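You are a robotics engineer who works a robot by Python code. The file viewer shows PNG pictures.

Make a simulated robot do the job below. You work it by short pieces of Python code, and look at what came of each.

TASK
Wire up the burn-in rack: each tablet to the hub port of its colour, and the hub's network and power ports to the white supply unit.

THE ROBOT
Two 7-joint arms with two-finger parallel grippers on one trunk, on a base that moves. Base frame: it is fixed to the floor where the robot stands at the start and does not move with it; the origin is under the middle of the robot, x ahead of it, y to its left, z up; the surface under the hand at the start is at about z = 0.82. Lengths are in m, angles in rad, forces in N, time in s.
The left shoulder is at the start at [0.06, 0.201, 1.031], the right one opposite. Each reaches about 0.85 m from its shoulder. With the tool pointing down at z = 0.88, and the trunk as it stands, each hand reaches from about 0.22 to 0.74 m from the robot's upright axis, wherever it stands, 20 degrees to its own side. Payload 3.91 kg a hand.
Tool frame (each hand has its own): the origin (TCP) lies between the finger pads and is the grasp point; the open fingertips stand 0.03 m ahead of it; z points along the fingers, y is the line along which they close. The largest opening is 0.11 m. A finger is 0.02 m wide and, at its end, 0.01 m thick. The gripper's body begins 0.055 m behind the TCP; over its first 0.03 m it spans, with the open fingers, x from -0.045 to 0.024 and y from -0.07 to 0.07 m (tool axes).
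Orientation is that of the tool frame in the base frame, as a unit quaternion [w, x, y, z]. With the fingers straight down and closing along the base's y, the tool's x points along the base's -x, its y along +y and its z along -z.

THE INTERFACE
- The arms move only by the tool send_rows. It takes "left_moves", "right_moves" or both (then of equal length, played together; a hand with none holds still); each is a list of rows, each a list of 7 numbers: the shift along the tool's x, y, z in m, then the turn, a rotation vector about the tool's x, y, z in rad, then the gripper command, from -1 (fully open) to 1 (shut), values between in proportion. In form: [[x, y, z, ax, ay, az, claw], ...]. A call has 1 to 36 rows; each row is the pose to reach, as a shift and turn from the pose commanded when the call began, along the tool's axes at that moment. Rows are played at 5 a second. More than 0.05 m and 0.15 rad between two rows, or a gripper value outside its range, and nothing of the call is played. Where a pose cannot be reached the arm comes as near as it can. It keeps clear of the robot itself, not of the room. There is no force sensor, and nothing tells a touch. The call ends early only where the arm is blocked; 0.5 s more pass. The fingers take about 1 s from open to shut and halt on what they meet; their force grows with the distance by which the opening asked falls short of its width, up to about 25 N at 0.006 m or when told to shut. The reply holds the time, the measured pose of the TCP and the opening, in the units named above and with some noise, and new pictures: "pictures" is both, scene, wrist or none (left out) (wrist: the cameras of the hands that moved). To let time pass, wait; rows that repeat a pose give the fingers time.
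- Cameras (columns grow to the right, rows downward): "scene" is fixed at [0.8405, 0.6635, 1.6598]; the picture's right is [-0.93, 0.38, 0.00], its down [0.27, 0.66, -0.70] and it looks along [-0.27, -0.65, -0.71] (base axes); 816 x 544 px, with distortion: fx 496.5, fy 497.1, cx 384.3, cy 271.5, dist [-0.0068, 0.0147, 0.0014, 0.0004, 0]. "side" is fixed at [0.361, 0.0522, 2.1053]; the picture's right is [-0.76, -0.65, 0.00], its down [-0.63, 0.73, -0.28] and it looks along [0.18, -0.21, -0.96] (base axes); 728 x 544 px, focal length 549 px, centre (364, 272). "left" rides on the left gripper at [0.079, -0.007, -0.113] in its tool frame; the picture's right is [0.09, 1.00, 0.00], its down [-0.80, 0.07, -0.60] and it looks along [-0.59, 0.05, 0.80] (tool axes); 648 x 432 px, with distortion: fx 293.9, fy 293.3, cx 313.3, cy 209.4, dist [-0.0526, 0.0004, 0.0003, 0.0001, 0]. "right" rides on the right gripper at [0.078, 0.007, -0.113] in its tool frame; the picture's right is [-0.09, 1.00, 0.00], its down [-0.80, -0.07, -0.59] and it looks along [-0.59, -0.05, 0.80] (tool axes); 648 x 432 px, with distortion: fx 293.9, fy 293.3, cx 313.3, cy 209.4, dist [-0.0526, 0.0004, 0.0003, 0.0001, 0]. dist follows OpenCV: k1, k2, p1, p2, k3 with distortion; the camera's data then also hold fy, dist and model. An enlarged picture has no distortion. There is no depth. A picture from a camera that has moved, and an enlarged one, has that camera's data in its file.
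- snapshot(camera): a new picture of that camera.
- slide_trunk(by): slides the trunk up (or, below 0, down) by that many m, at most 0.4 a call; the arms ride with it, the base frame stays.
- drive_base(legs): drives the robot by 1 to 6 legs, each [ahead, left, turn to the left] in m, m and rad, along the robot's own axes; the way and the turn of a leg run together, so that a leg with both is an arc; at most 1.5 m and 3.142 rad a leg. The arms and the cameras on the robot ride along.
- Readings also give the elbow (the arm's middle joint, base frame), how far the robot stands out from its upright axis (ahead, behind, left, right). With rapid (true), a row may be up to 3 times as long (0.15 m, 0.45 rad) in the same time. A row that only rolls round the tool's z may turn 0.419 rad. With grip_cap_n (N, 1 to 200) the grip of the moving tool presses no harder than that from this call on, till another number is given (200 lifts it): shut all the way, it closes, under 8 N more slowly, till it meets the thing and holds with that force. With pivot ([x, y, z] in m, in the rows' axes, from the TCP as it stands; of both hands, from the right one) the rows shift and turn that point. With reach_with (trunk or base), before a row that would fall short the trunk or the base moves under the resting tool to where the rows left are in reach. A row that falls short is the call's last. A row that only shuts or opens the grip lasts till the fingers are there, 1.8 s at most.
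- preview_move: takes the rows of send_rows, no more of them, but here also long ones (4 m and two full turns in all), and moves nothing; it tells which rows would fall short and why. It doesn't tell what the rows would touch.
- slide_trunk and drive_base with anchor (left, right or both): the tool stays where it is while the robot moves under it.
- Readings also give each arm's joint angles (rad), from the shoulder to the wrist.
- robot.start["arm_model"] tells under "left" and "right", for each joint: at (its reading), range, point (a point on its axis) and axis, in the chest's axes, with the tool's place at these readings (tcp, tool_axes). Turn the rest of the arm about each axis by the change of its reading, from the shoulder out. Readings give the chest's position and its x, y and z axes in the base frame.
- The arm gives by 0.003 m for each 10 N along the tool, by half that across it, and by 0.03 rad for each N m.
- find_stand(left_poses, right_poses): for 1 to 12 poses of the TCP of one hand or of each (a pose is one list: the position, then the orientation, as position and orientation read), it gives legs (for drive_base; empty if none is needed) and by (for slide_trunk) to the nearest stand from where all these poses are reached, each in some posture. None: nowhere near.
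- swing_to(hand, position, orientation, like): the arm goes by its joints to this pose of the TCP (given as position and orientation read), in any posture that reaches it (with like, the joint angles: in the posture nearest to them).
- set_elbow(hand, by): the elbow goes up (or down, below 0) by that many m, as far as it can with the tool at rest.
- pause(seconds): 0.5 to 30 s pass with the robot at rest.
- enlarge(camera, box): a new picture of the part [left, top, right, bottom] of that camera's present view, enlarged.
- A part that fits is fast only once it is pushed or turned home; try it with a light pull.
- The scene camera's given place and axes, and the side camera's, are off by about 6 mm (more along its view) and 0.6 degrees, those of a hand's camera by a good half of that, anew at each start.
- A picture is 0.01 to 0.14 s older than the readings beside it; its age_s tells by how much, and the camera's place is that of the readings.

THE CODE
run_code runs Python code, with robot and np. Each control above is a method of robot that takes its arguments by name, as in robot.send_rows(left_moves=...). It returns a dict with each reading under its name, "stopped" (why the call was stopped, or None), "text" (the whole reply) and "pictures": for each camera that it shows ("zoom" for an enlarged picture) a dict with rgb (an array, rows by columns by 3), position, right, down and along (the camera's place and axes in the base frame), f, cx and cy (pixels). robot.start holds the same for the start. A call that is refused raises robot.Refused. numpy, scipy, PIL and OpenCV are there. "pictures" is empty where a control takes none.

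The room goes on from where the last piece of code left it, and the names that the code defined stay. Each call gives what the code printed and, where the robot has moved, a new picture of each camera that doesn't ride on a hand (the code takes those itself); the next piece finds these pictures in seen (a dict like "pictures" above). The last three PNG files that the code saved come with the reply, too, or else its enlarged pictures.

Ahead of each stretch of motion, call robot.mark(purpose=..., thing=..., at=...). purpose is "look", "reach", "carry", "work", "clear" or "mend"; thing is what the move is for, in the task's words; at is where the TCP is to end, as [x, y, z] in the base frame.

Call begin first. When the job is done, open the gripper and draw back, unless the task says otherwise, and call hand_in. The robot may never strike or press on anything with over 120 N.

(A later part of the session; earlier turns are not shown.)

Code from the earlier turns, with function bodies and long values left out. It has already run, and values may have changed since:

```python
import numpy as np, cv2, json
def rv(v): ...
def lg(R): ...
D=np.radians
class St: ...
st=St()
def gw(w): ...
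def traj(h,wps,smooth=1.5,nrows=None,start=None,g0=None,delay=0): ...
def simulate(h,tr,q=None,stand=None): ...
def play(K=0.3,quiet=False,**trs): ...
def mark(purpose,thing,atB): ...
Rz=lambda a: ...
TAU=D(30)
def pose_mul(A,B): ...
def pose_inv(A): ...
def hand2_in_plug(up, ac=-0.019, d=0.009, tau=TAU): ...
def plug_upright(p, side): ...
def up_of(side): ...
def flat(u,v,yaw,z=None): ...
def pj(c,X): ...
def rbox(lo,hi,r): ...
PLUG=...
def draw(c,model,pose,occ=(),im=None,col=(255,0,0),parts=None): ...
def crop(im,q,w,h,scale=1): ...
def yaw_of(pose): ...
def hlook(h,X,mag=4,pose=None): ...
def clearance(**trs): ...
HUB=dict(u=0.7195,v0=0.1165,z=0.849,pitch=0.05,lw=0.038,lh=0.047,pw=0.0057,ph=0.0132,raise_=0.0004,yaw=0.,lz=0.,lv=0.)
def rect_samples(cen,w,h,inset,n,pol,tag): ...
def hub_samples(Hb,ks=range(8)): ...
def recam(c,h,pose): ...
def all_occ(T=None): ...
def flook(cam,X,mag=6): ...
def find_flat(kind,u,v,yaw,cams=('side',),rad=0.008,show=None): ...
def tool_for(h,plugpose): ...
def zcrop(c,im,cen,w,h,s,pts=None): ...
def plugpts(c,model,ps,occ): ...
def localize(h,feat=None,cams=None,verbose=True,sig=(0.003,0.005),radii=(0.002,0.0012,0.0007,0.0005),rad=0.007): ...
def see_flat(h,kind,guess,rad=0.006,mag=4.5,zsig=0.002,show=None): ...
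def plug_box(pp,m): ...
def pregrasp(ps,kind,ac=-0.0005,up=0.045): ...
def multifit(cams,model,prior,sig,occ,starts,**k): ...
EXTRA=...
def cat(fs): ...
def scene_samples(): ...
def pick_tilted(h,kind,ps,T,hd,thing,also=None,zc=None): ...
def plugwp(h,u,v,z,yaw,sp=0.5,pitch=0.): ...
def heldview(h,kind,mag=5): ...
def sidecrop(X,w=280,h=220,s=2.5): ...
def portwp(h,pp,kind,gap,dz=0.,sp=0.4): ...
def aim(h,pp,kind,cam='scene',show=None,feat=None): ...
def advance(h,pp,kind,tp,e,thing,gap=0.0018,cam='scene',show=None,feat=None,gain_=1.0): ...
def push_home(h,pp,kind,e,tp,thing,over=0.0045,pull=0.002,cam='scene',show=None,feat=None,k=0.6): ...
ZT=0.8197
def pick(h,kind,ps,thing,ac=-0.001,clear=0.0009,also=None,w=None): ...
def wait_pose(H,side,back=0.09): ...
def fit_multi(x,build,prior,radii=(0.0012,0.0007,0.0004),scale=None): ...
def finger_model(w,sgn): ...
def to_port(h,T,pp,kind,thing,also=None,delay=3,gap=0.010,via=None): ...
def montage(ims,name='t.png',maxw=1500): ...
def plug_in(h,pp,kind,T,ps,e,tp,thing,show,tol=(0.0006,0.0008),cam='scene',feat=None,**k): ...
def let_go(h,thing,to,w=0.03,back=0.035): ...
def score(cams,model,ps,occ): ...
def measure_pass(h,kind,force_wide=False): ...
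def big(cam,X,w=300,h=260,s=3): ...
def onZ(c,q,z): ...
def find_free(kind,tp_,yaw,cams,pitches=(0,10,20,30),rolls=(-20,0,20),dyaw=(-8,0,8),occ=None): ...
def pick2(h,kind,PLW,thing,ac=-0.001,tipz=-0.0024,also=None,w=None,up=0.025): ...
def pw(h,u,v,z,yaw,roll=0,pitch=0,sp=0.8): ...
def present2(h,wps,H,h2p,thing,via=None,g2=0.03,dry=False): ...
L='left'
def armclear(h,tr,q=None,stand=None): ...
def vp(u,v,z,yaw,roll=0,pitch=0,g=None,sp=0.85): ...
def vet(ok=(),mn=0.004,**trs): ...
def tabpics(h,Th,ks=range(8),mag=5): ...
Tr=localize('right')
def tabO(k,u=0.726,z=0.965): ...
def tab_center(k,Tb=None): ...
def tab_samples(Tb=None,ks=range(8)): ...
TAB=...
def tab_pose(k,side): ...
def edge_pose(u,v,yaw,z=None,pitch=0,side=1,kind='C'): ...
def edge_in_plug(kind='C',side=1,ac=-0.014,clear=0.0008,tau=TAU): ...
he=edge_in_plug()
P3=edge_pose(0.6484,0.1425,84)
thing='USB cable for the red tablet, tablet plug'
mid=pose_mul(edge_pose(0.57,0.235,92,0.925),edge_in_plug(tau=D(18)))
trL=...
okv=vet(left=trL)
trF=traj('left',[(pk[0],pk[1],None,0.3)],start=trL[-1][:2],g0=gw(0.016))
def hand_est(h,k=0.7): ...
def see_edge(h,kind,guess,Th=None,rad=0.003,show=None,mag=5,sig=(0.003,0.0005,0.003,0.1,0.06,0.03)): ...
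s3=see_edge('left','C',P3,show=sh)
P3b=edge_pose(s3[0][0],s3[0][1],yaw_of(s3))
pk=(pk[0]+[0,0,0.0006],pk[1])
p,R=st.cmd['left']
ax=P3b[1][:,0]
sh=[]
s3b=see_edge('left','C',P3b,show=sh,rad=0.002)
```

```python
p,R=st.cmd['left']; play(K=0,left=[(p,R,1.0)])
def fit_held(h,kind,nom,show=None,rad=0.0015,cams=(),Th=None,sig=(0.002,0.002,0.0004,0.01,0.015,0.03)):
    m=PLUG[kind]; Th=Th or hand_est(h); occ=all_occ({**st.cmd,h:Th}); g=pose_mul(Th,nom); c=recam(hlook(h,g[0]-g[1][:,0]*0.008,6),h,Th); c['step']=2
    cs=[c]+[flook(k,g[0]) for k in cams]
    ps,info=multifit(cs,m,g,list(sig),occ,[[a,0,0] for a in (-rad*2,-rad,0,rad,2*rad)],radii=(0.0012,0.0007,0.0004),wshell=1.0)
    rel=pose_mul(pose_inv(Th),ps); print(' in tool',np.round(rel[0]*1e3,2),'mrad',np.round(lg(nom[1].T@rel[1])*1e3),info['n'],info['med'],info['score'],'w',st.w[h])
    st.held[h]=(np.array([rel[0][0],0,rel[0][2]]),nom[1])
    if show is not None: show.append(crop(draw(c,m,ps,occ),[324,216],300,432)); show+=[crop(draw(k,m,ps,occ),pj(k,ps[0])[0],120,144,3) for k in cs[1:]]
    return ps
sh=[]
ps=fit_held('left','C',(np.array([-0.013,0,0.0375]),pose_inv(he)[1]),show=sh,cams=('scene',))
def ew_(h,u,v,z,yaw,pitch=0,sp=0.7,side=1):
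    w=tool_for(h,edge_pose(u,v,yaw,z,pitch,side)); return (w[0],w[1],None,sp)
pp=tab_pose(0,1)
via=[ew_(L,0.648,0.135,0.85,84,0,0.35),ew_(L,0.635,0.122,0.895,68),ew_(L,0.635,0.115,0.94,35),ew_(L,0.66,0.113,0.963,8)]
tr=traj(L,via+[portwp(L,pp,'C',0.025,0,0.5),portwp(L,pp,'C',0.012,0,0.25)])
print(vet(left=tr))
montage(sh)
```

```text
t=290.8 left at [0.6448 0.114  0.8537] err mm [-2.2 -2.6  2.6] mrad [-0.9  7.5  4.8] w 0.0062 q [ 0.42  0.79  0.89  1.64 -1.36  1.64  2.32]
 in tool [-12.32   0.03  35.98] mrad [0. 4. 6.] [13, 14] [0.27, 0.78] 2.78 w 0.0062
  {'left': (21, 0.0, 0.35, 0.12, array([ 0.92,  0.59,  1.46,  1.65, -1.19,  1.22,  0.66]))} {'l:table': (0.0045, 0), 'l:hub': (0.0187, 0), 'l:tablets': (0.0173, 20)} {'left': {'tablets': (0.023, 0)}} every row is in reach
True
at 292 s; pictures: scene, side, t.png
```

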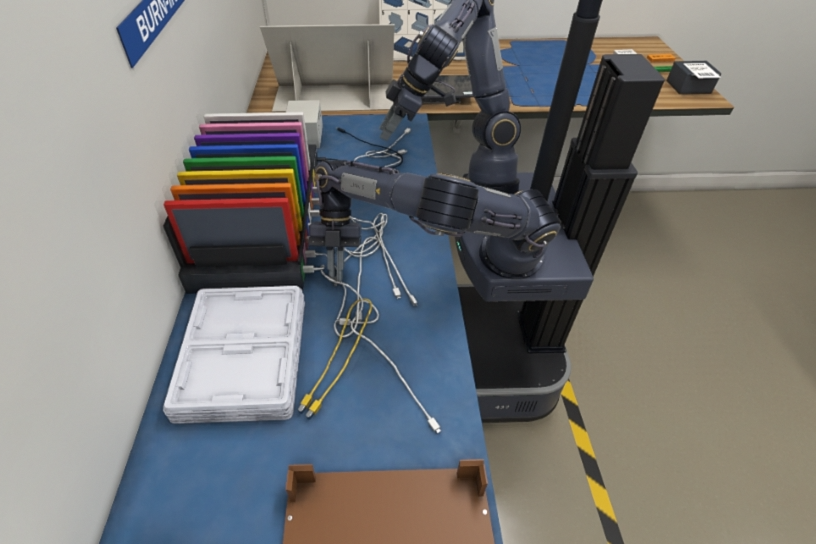

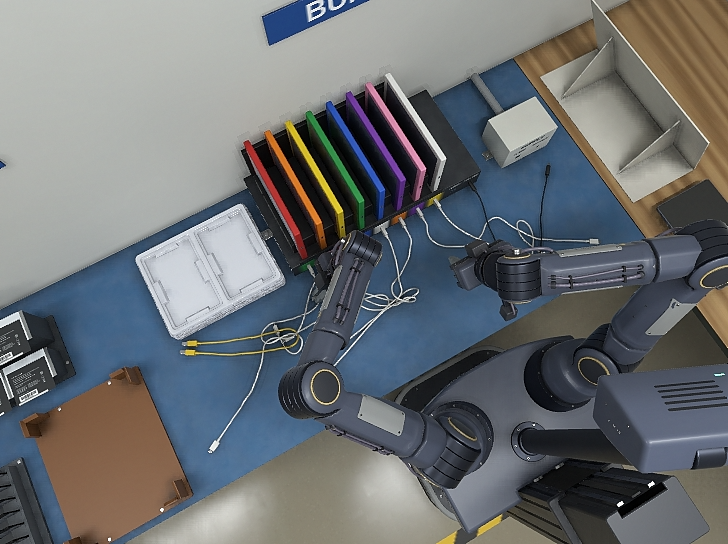

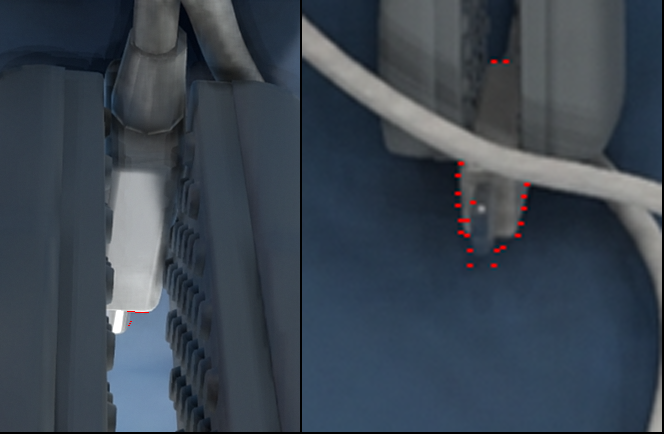

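```python
via=[ew_(L,0.647,0.130,0.847,84,0,0.35),ew_(L,0.635,0.118,0.895,68),ew_(L,0.635,0.113,0.94,35),ew_(L,0.66,0.113,0.963,8)]
tr=traj(L,via+[portwp(L,pp,'C',0.025,0,0.5),portwp(L,pp,'C',0.012,0,0.25)])
mark('carry',thing,tr[-1][0]); play(K=0,left=tr)
def tfeat(k):
    ks=[j for j in range(8) if abs(j-k)<=2]
    near=[rect_samples(tab_center(j),TAB['pw'],TAB['ph'],0.0008,(6,14) if abs(j-k)<=1 else (4,8),1,'tport') for j in ks]
    return cat(near+[hub_samples(HUB,ks)])
sh=[]
T,ps,e,tp,e0=aim('left',pp,'C',show=sh,feat=tfeat(0))
X=tfeat(0)[0]; lc=[]
for c in st.loccams:
    im=c['rgb'].copy()
    for q in pj(c,X):
        if 0<q[0]<647 and 0<q[1]<431: im[int(round(q[1])),int(round(q[0]))]=(0,255,255)
    lc.append(im)
montage(sh+lc)
```

```text
t=296.2 left at [0.6784 0.1128 0.9904] err mm [-0.3  0.5  0.7] mrad [0.8 1.8 4.4] w 0.0061 q [ 0.93  0.61  1.5   1.65 -1.21  1.25  0.67]
 loc left n 132 med 0.21 dx [-0.7  0.6  0.2 -2.1  4.6  1.6] sd [0.2  0.07 0.08]
 plug by hand mm [-19.17  -0.11   0.64] by fit [-20.11  -0.56   0.66] tip [-13.61  -0.59   0.67] mrad [-2. -3. -4.] [14, 27] [0.25, 0.74] 3.39
at 296 s; pictures: scene, side, t.png
```

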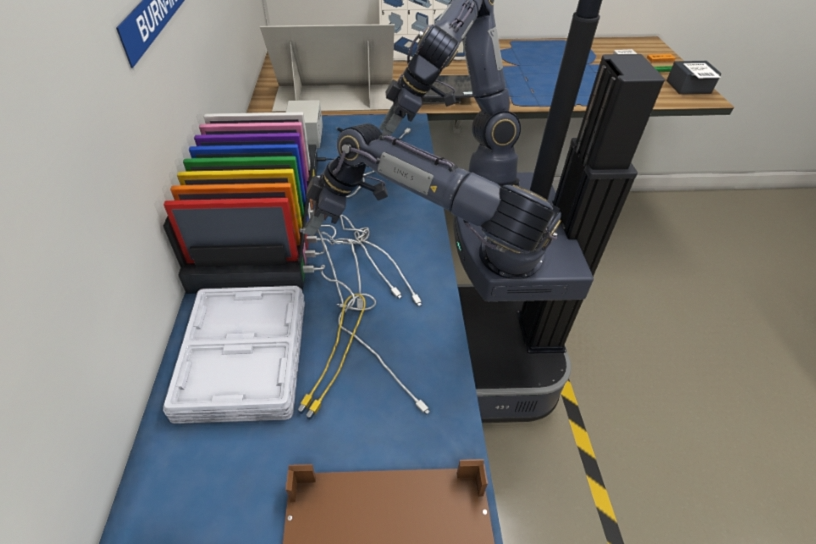

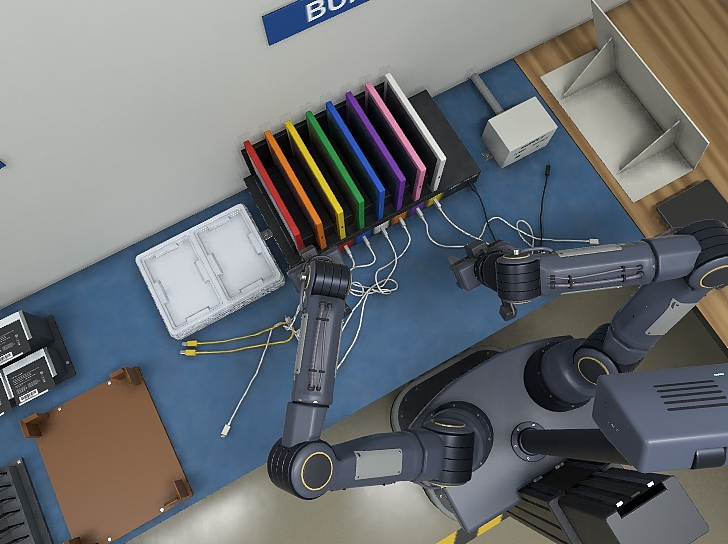

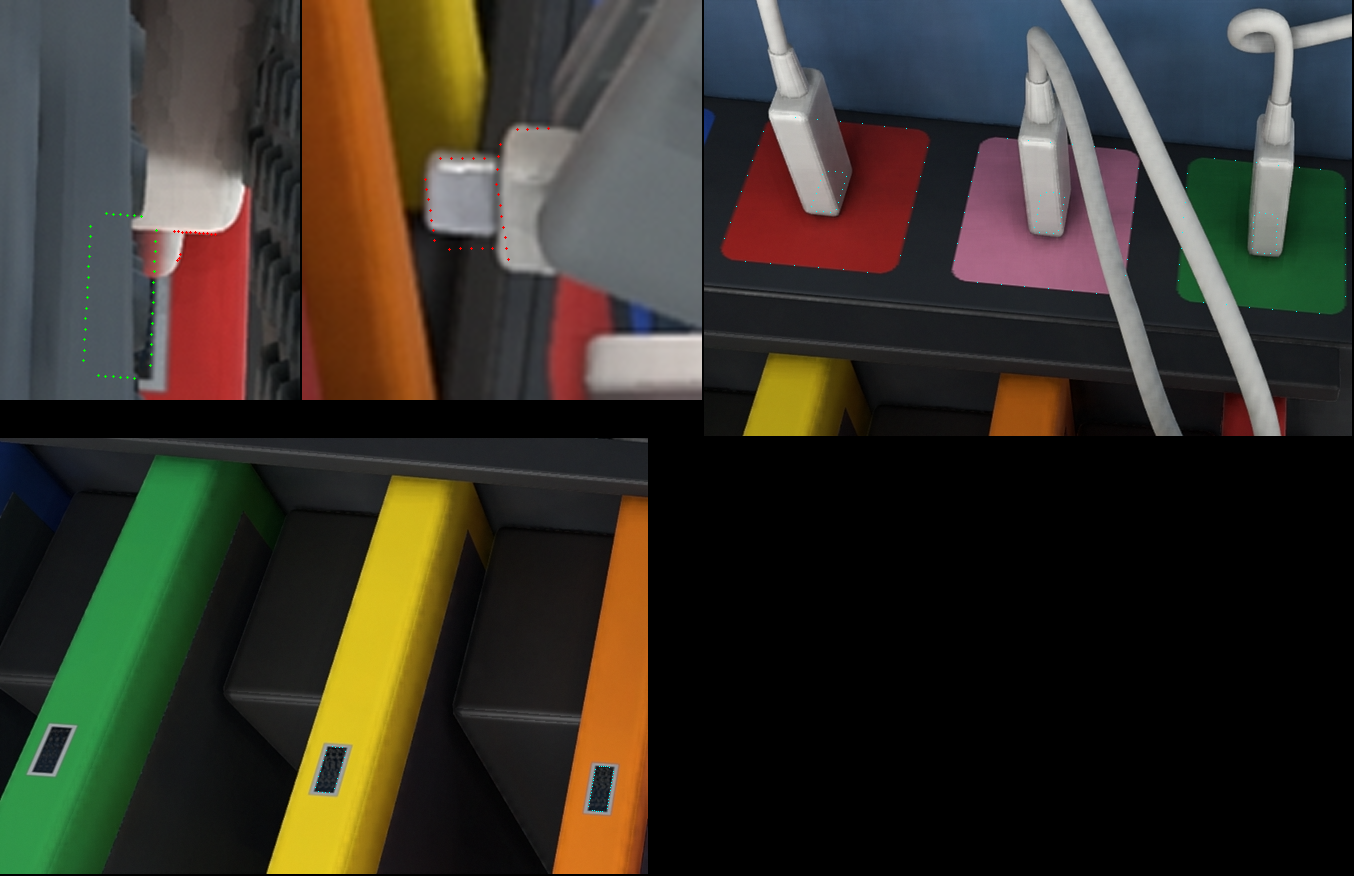

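```python
cS=flook('scene',ps[0]); cH=recam(hlook('left',ps[0],6),'left',T); cR=recam(hlook('right',ps[0],6),'right',Tr); cD=flook('side',ps[0])
montage([cv2.resize(crop(c['rgb'],pj(c,ps[0])[0],w,w),None,fx=600/w,fy=600/w,interpolation=cv2.INTER_CUBIC) for c,w in ((cS,100),(cH,240),(cR,150))],maxw=1900)
```

```text
at 296 s; pictures: t.png
```

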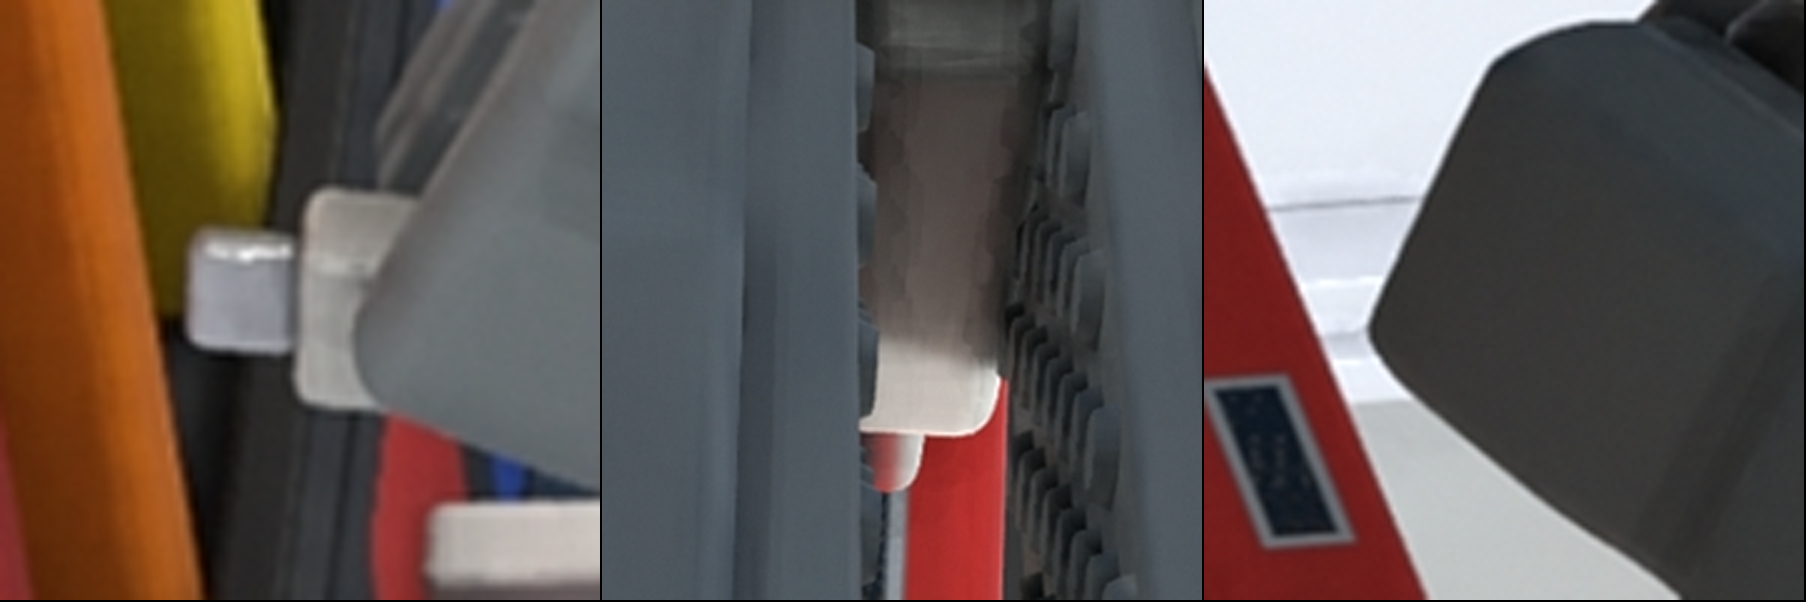

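```python
shp=rbox([-0.003,-0.00415,-0.00122],[0.0065,0.00415,0.00122],0.001); shp[:,0]=np.maximum(shp[:,0],0)
PLUG['C']['parts']=[PLUG['C']['parts'][0],('shell',shp)]; PLUG['C']['minlen']=2.5
def aim(h,pp,kind,cam='scene',show=None,feat=None):
    model=PLUG[kind]; T=localize(h,feat); pr=pose_mul(T,st.held[h]); occ=all_occ({**st.cmd,h:T})+[(pp,[0.0007,-0.05,-0.05],[0.05,0.05,0.05])]
    cH=recam(hlook(h,pr[0],6),h,T); cS=flook(cam,pr[0]); cH['step']=2; cS['step']=2.5 if kind!='C' else 1.5
    sig={'A':[0.0015,0.001,0.0005,0.005,0.008,0.015],'D':[0.0015,0.0005,0.001,0.001,0.015,0.008],'C':[0.0015,0.0015,0.0003,0.005,0.008,0.06],'E':[0.0015,0.0015,0.0004,0.005,0.008,0.04]}[kind]
    starts=[[a,0,0] for a in (-0.0015,0,0.0015)]+([[0,b,0,0,0,c_] for b,c_ in ((-0.0012,-0.08),(0.0012,0.08),(-0.0012,0),(0.0012,0),(-0.0025,-0.16),(0.0025,0.16))] if kind in 'CE' else [])
    ps,info=multifit([cH,cS],model,pr,sig,occ,starts,radii=(0.001,0.0007,0.0005,0.0004),wshell=1.0)
    e0=pose_mul(pose_inv(pp),pr); e=pose_mul(pose_inv(pp),ps); tp=e[0]+e[1][:,0]*model['sl']
    print(' plug by hand mm',np.round(e0[0]*1e3,2),'by fit',np.round(e[0]*1e3,2),'tip',np.round(tp*1e3,2),'mrad',np.round(lg(e[1])*1e3),info['n'],info['med'],info['score'])
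    if show is not None:
        Xp=(feat or scene_samples())[0]; Xp=Xp[np.linalg.norm(Xp-pp[0],axis=1)<0.009]
        show+=[zcrop(cH,cH['rgb'],pj(cH,ps[0]+pp[1][:,0]*0.008)[0],150,200,2,[(Xp,(0,255,0)),(plugpts(cH,model,ps,occ),(255,0,0))]),zcrop(cS,cS['rgb'],pj(cS,ps[0])[0],100,100,4,[(Xp,(0,255,0)),(plugpts(cS,model,ps,occ),(255,0,0))])]
    return T,ps,e,tp,e0
sh=[]; F=tfeat(0)
T,ps,e,tp,e0=aim('left',pp,'C',show=sh,feat=F)
montage(sh)
```

```text
loc left n 131 med 0.21 dx [-0.7  0.6  0.2 -2.2  4.7  1.4] sd [0.2  0.07 0.08]
 plug by hand mm [-19.15  -0.11   0.64] by fit [-20.    -0.9    0.39] tip [-13.54  -1.58   0.4 ] mrad [  -2.   -1. -105.] [12, 55] [0.25, 0.28] 3.92
at 296 s; pictures: t.png
```

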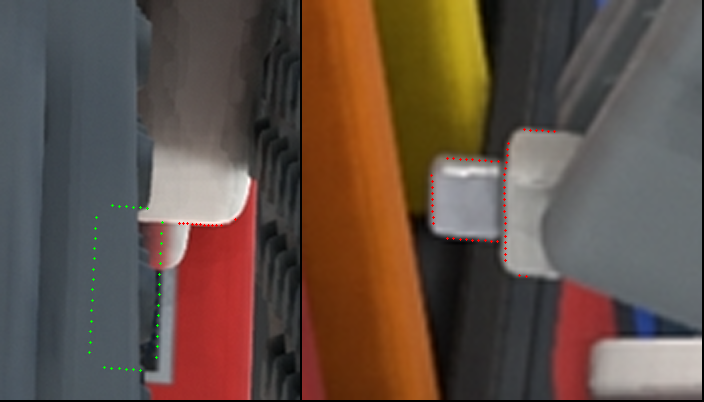

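```python
def keep_fit(h,T,ps):
    rel=pose_mul(pose_inv(T),ps); R0=st.held[h][1]; d=lg(R0.T@rel[1]); ax=R0.T@np.array([0,1.,0]); a=np.dot(d,ax)
    st.held[h]=(np.array([rel[0][0],0.5*rel[0][1],rel[0][2]]),R0@rv(ax*a) if abs(a)>0.02 else R0)
keep_fit('left',T,ps); sh=[]
T,ps,e,tp=advance('left',pp,'C',tp,e,thing,gap=0.002,show=sh,feat=F)
print(clearance(left=[st.cmd['left']+(1.0,)]))
montage(sh)
```

```text
loc left n 125 med 0.21 dx [-0.5 -0.6 -0.4 -5.1 -2.2  1.8] sd [0.19 0.07 0.1 ]
 plug by hand mm [-8.39  0.51 -1.11] by fit [-8.97  0.03 -1.02] tip [-2.47 -0.19 -1.  ] mrad [ -5.  -3. -35.] [16, 50] [0.25, 0.25] 3.55
{'l:tablets': (0.0054, 0)}
at 298 s; pictures: scene, side, t.png
```

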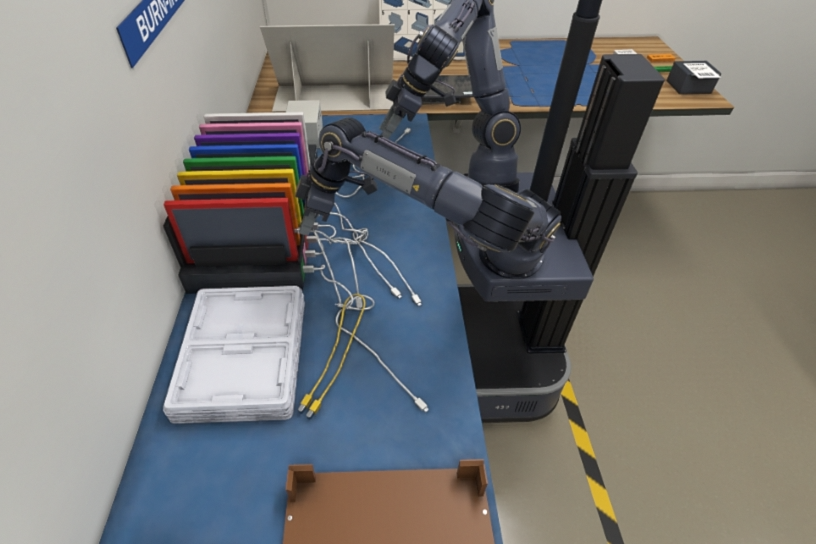

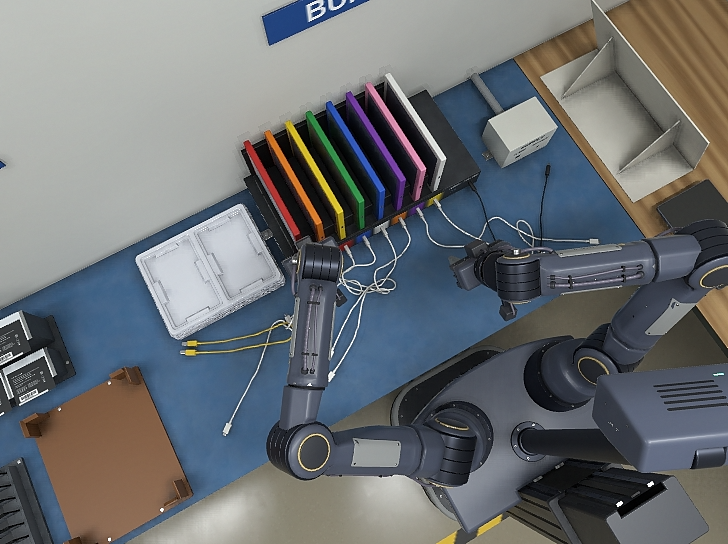

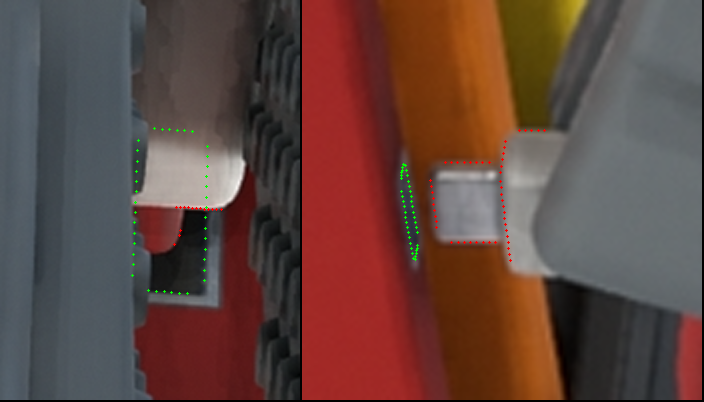

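```python
keep_fit('left',T,ps); sh=[]
p,R=st.cmd['left']; d=pp[1]@np.array([-0.001-tp[0],-0.5*tp[1],-0.8*tp[2]])
play(K=0,quiet=True,left=[(p+d*0.6,R,1.0),(p+d,R,1.0)])
T,ps,e,tp,e0=aim('left',pp,'C',show=sh,feat=F)
montage(sh)
```

```text
loc left n 126 med 0.23 dx [-1.  -0.8  0.3 -5.2 -3.1  0.6] sd [0.17 0.07 0.09]
 plug by hand mm [-8.   -0.57 -0.39] by fit [-7.74 -0.42 -0.42] tip [-1.24 -0.67 -0.41] mrad [ -5.  -1. -39.] [14, 50] [0.3, 0.26] 3.62
at 299 s; pictures: scene, side, t.png
```

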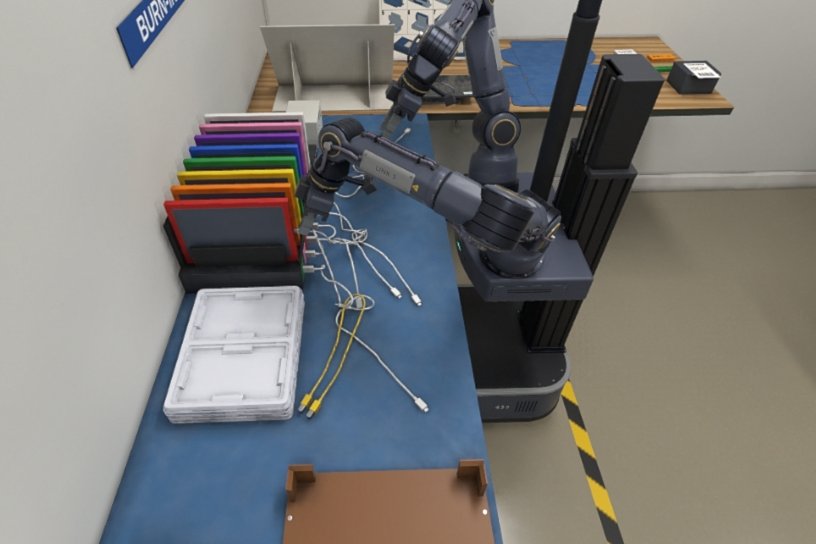

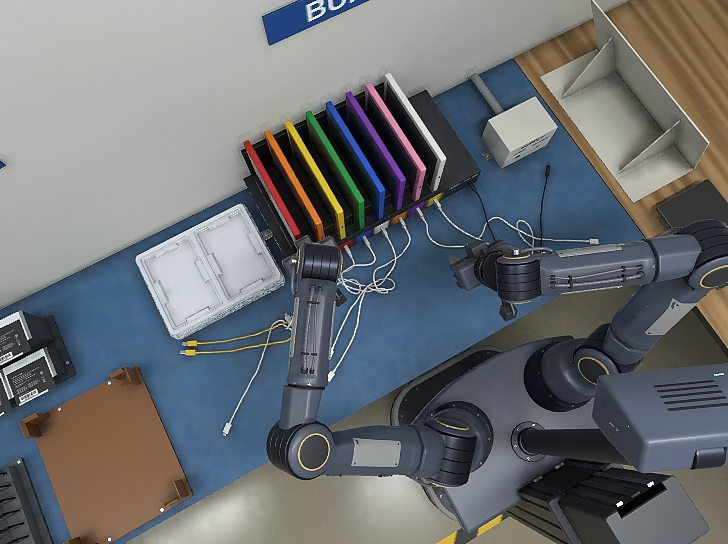

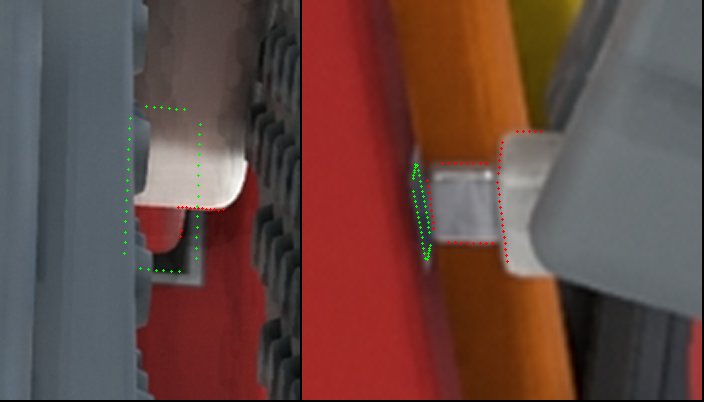

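```python
sh=[]; b0=flook('side',[0.74,0.1126,1.0])['rgb']
ok=push_home('left',pp,'C',e,np.array([tp[0],tp[1],-0.0002]),thing,show=sh,feat=F,over=0.004); print('seated',ok)
b1=flook('side',[0.74,0.1126,1.0])['rgb']
cR=recam(hlook('right',pp[0],6),'right',Tr)
montage(sh+[cR['rgb'],b0,b1])
```

```text
loc left n 173 med 0.24 dx [-5.2 -0.1  0.4 -5.2 14.  -1. ] sd [0.15 0.05 0.08]
 pushed: by hand [-0.46 -0.02  0.43] width 0.0061
 loc left n 133 med 0.21 dx [ 0.7 -0.7  0.2 -4.5 -0.4 -0.6] sd [0.16 0.06 0.09]
 plug by hand mm [-0.52  0.05 -0.17] by fit [ 0.17  0.79 -0.38] tip [ 6.67  0.99 -0.38] mrad [-4.  1. 31.] [14, 26] [0.25, 0.25] 4.0
seated True
at 301 s; pictures: scene, side, t.png
```

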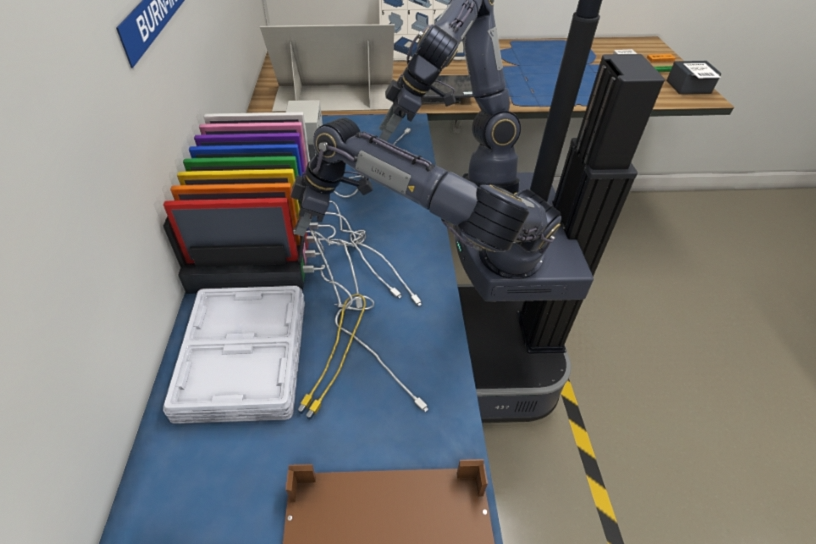

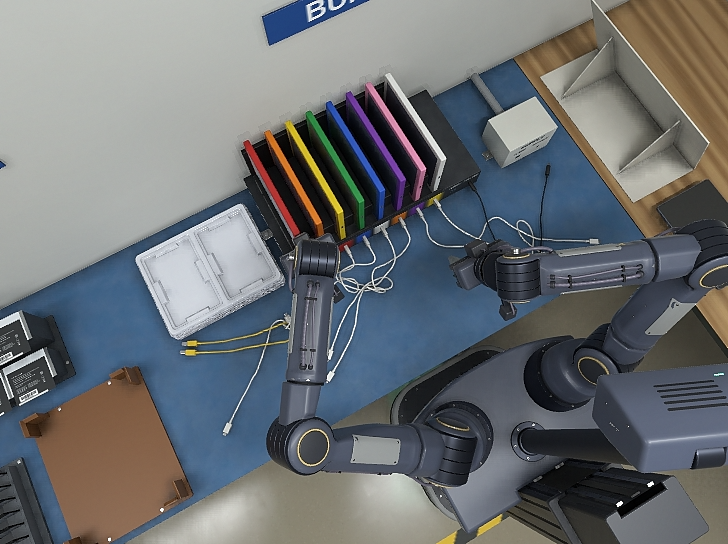

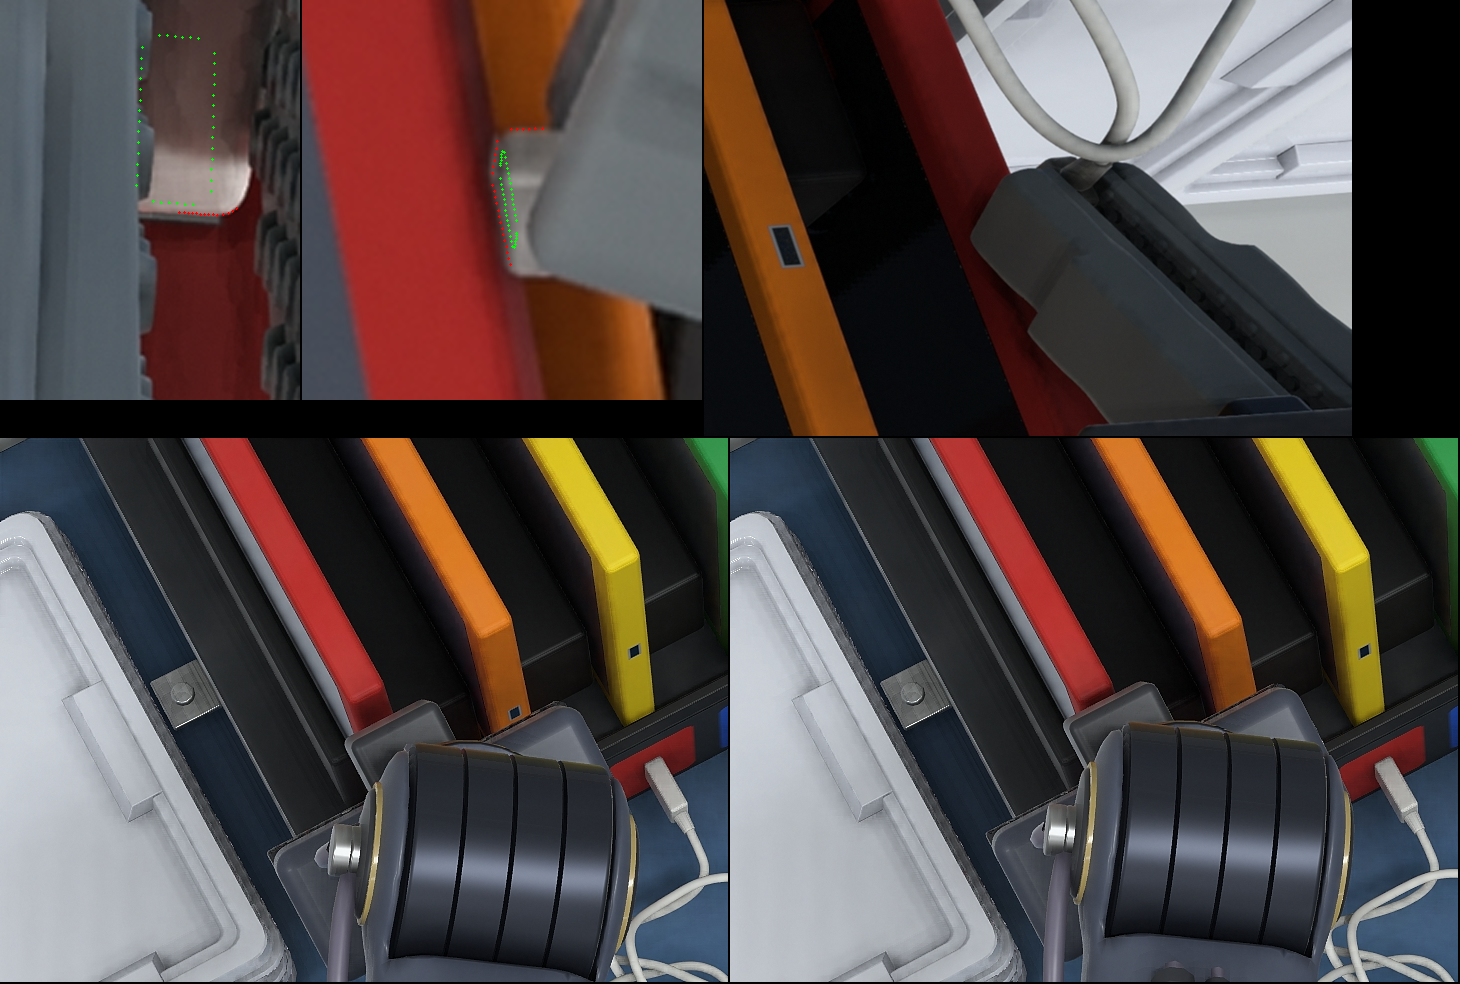

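```python
st.plugged.append(plug_box(pp,PLUG['C']))
montage([flook('scene',[0.59,0.12,0.86],3.2)['rgb'],flook('scene',[0.60,0.24,0.84],6)['rgb'],hlook('right',[0.60,0.05,0.86],2.2)['rgb'],hlook('right',[0.6,0.2,0.84],5)['rgb']],maxw=1700)
```

```text
at 301 s; pictures: t.png
```

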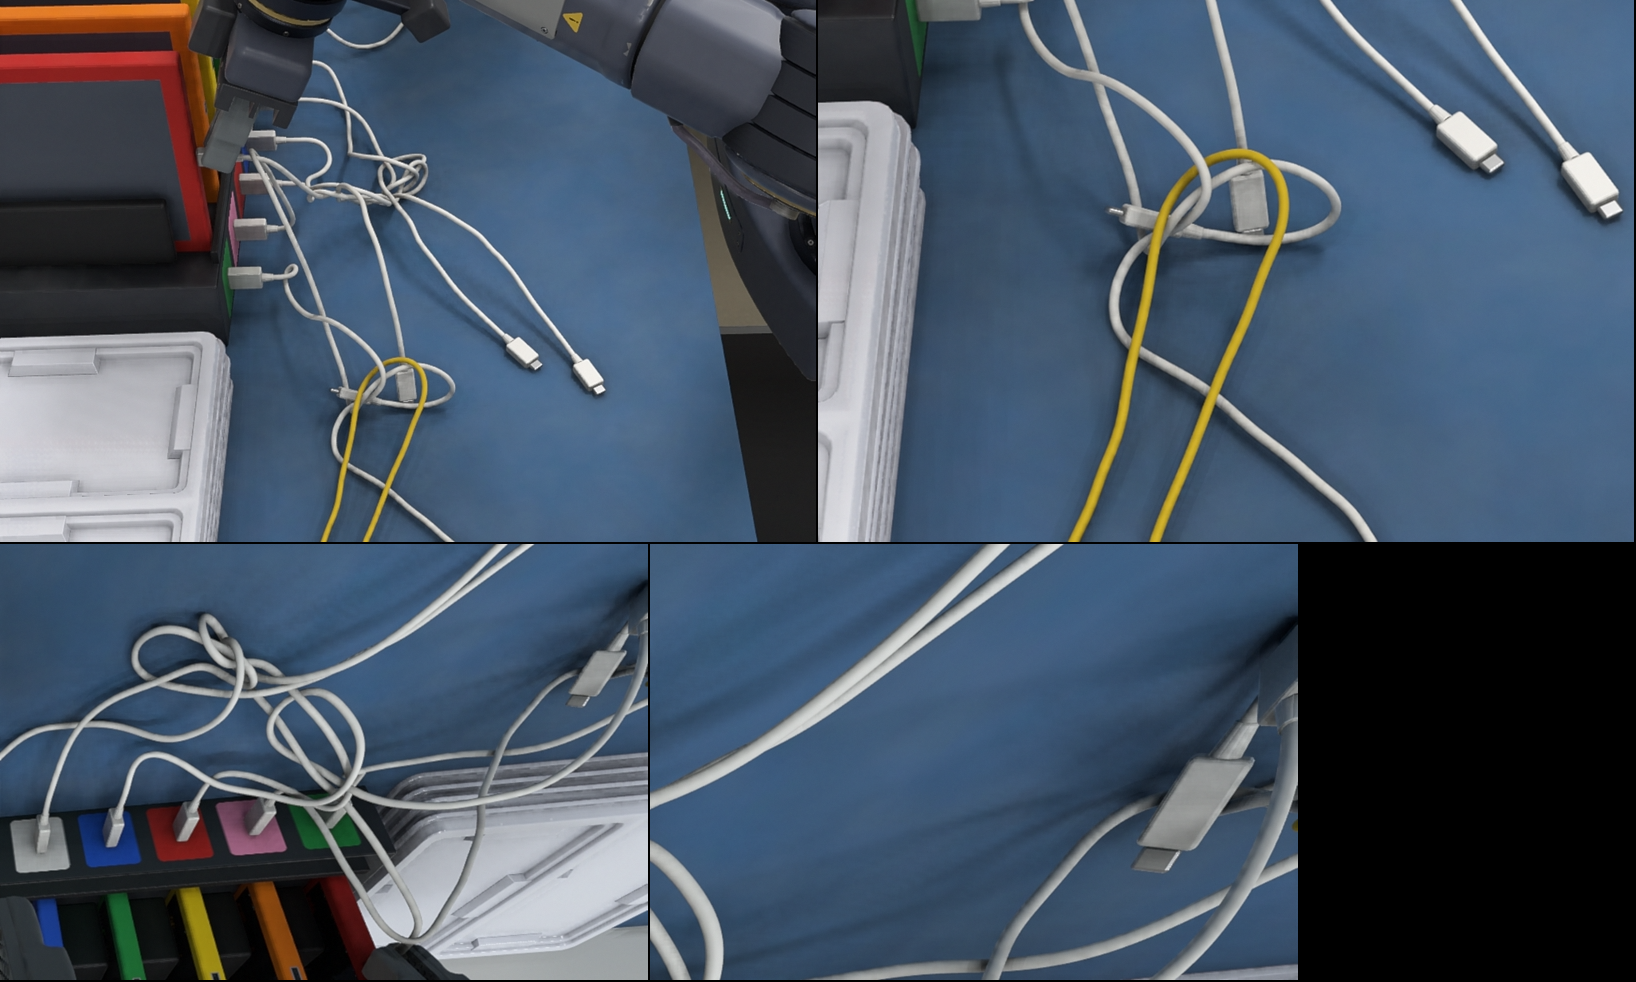

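```python
def onZf(cam,X,mag,px,z):
    return onZ(flook(cam,X,mag),px,z)
c=flook('scene',[0.60,0.24,0.84],6)
a=onZ(c,(1483-818,157),ZT+0.004); a2=onZ(c,(1447-818,121),ZT+0.004); b=onZ(c,(1604-818,203),ZT+0.004); b2=onZ(c,(1572-818,158),ZT+0.004)
ya=np.degrees(np.arctan2(*(a-a2)[1::-1])); yb=np.degrees(np.arctan2(*(b-b2)[1::-1])); print(a,ya,b,yb)
sh=[]
ca=find_flat('C',a[0],a[1],ya,cams=('scene',),rad=0.005,show=sh); cb=find_flat('C',b[0],b[1],yb,cams=('scene',),rad=0.005,show=sh)
tg=pregrasp(cb,'C',0.0); g=gw(0.022)
trL=let_go('left',thing,[vp(0.57,0.15,0.96,45,0,-12,g=g),vp(0.50,0.19,0.905,95,0,0,g=g),(tg[0],tg[1],g)],w=0.022); st.held.pop('left',None)
assert vet(left=trL)
thing='USB cable for the orange tablet, tablet plug'; mark('reach',thing,tg[0]-[0,0,0.045]); play(K=0,left=trL)
X=[0.585,0.0,0.85]
montage([big('side',X,480,480,1.9),big('scene',X,480,480,1.9)],'a.png',maxw=1900)
montage(sh+[hlook('right',[0.58,-0.01,0.85],4)['rgb'],hlook('left',cb[0],2)['rgb']],'b.png')
```

```text
[0.5056 0.1743 0.8237] 124.83632961557863 [0.4619 0.198  0.8237] 114.96057795122802
 found C [0.5048 0.1738 0.8232] yaw 127.6 [27] [0.18]
 found C [0.4618 0.1971 0.8232] yaw 116.1 [28] [0.25]
  {'left': (21, 0.0, 0.34, 0.19, array([ 1.91,  0.33,  1.86,  2.05, -0.71,  1.26,  2.24]))} {'l:tablets': (0.0025, 0)} {'left': {}} every row is in reach
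t=306.4 left at [0.4619 0.1973 0.8969] err mm [0.1 0.2 1.2] mrad [-4.5 -0.4  3.2] w 0.0220 q [ 2.    0.27  1.9   2.05 -0.65  1.22  2.18]
at 306 s; pictures: scene, side, a.png, b.png
```

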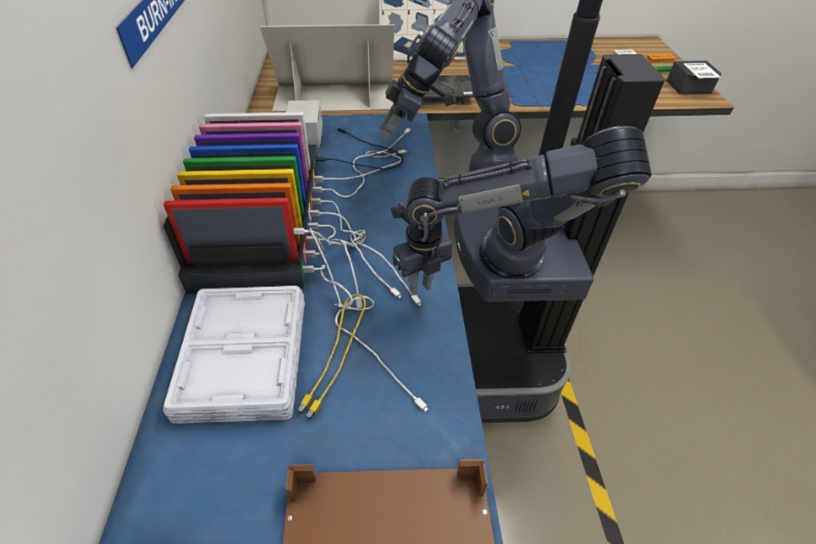

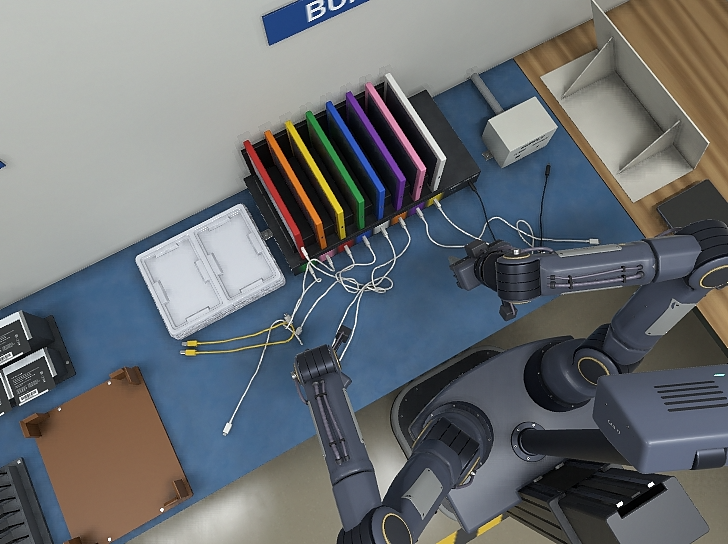

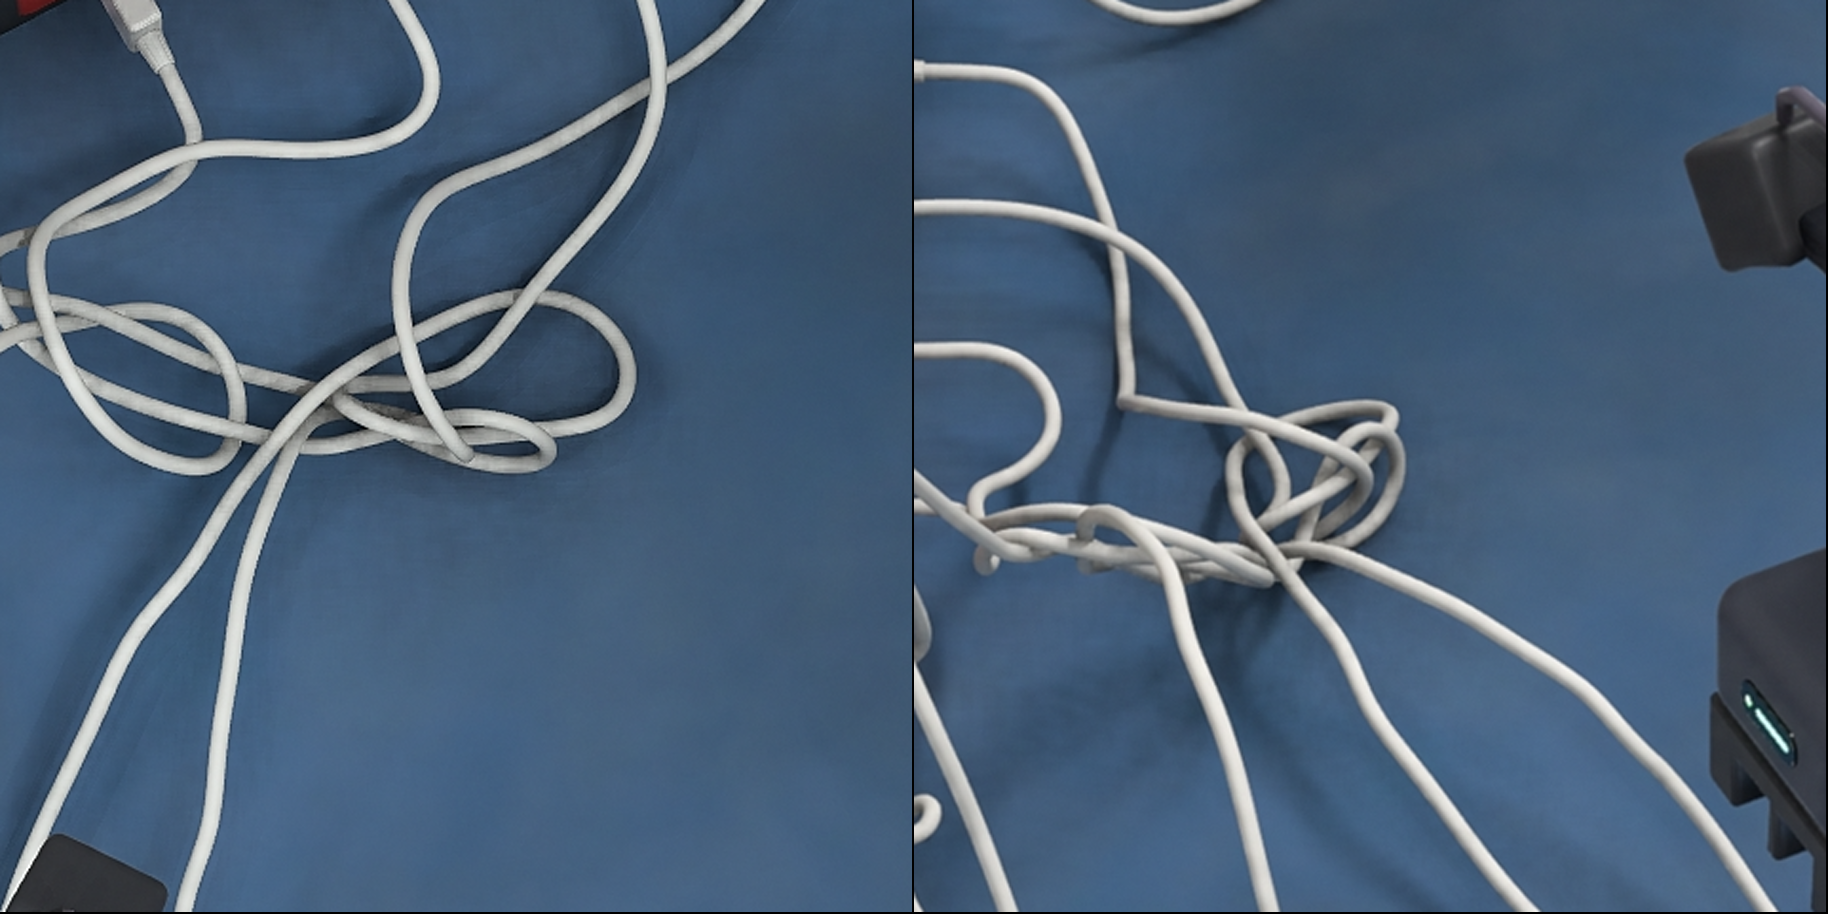

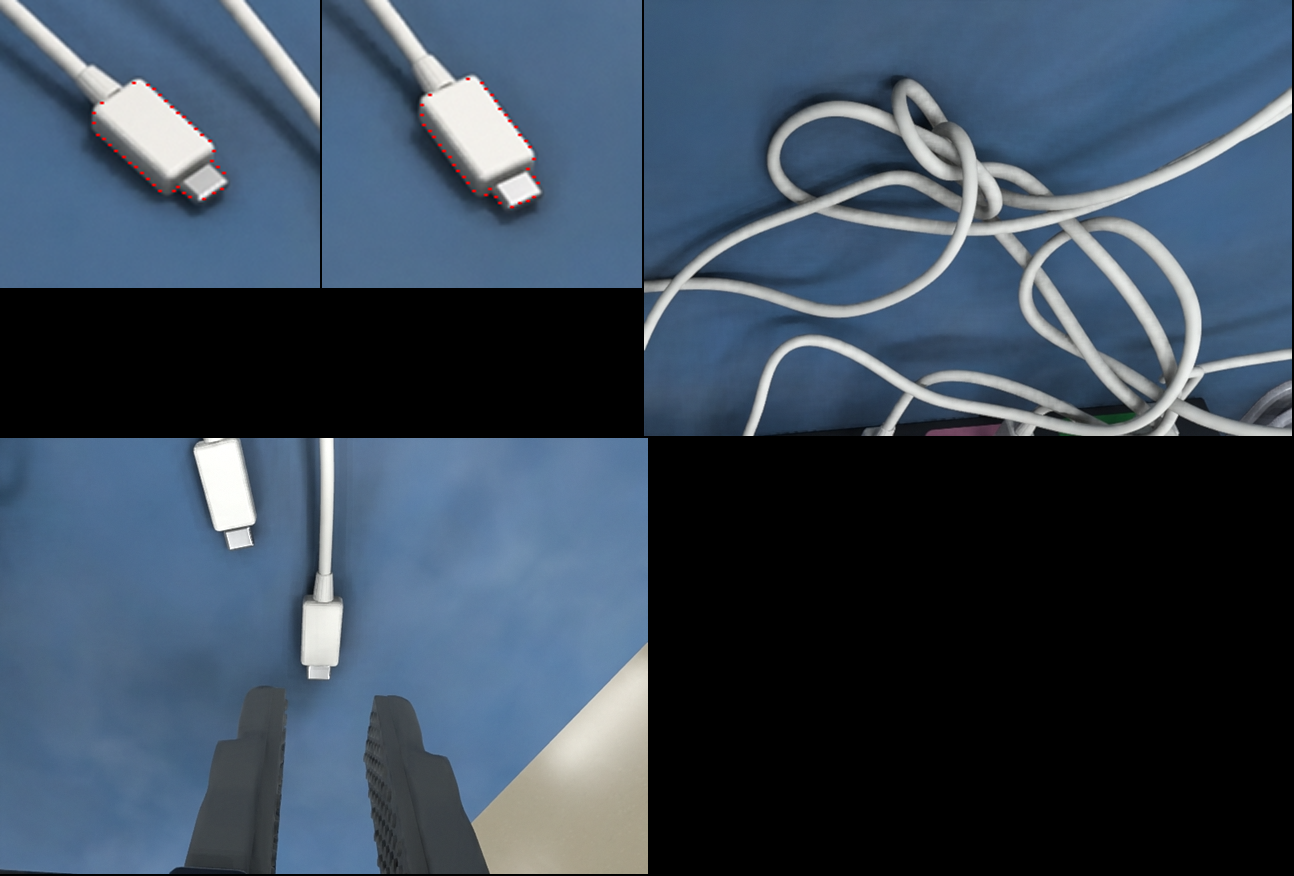

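```python
EXTRA['hub'].append(tab_samples())
sh=[]
pc=see_flat('left','C',cb,rad=0.004,zsig=0.0012,show=sh)
H=plug_upright([0.578,0.03,0.97],1)
trR=traj('right',[wait_pose(H,1,0.075)])
trR=traj('right',[(wait_pose(H,1,0.075)[0]+[0,-0.10,0],wait_pose(H,1)[1],gw(0.026))])
im=pick2('left','C',flat(pc[0][0],pc[0][1],D(yaw_of(pc)),ZT+0.0031),thing,ac=-0.0005,tipz=-0.0026,also=trR)
montage(sh+[im])
```

```text
seen C [0.4635 0.1974 0.8249] yaw 117.9 tilt [-0.4 -3.2] [83] [0.35] z over table 0.0052
  {'l:table': (0.0003, 4)}
 before closing, in tool [-1.9  0.2 27. ] [137] [0.41] meas-cmd [0.3 0.6 0.5]
 in tool [-2.375   0.     27.8399] mrad [-41. 126. -11.] [82] [0.71] w 0.0115
at 308 s; pictures: scene, side, t.png
```

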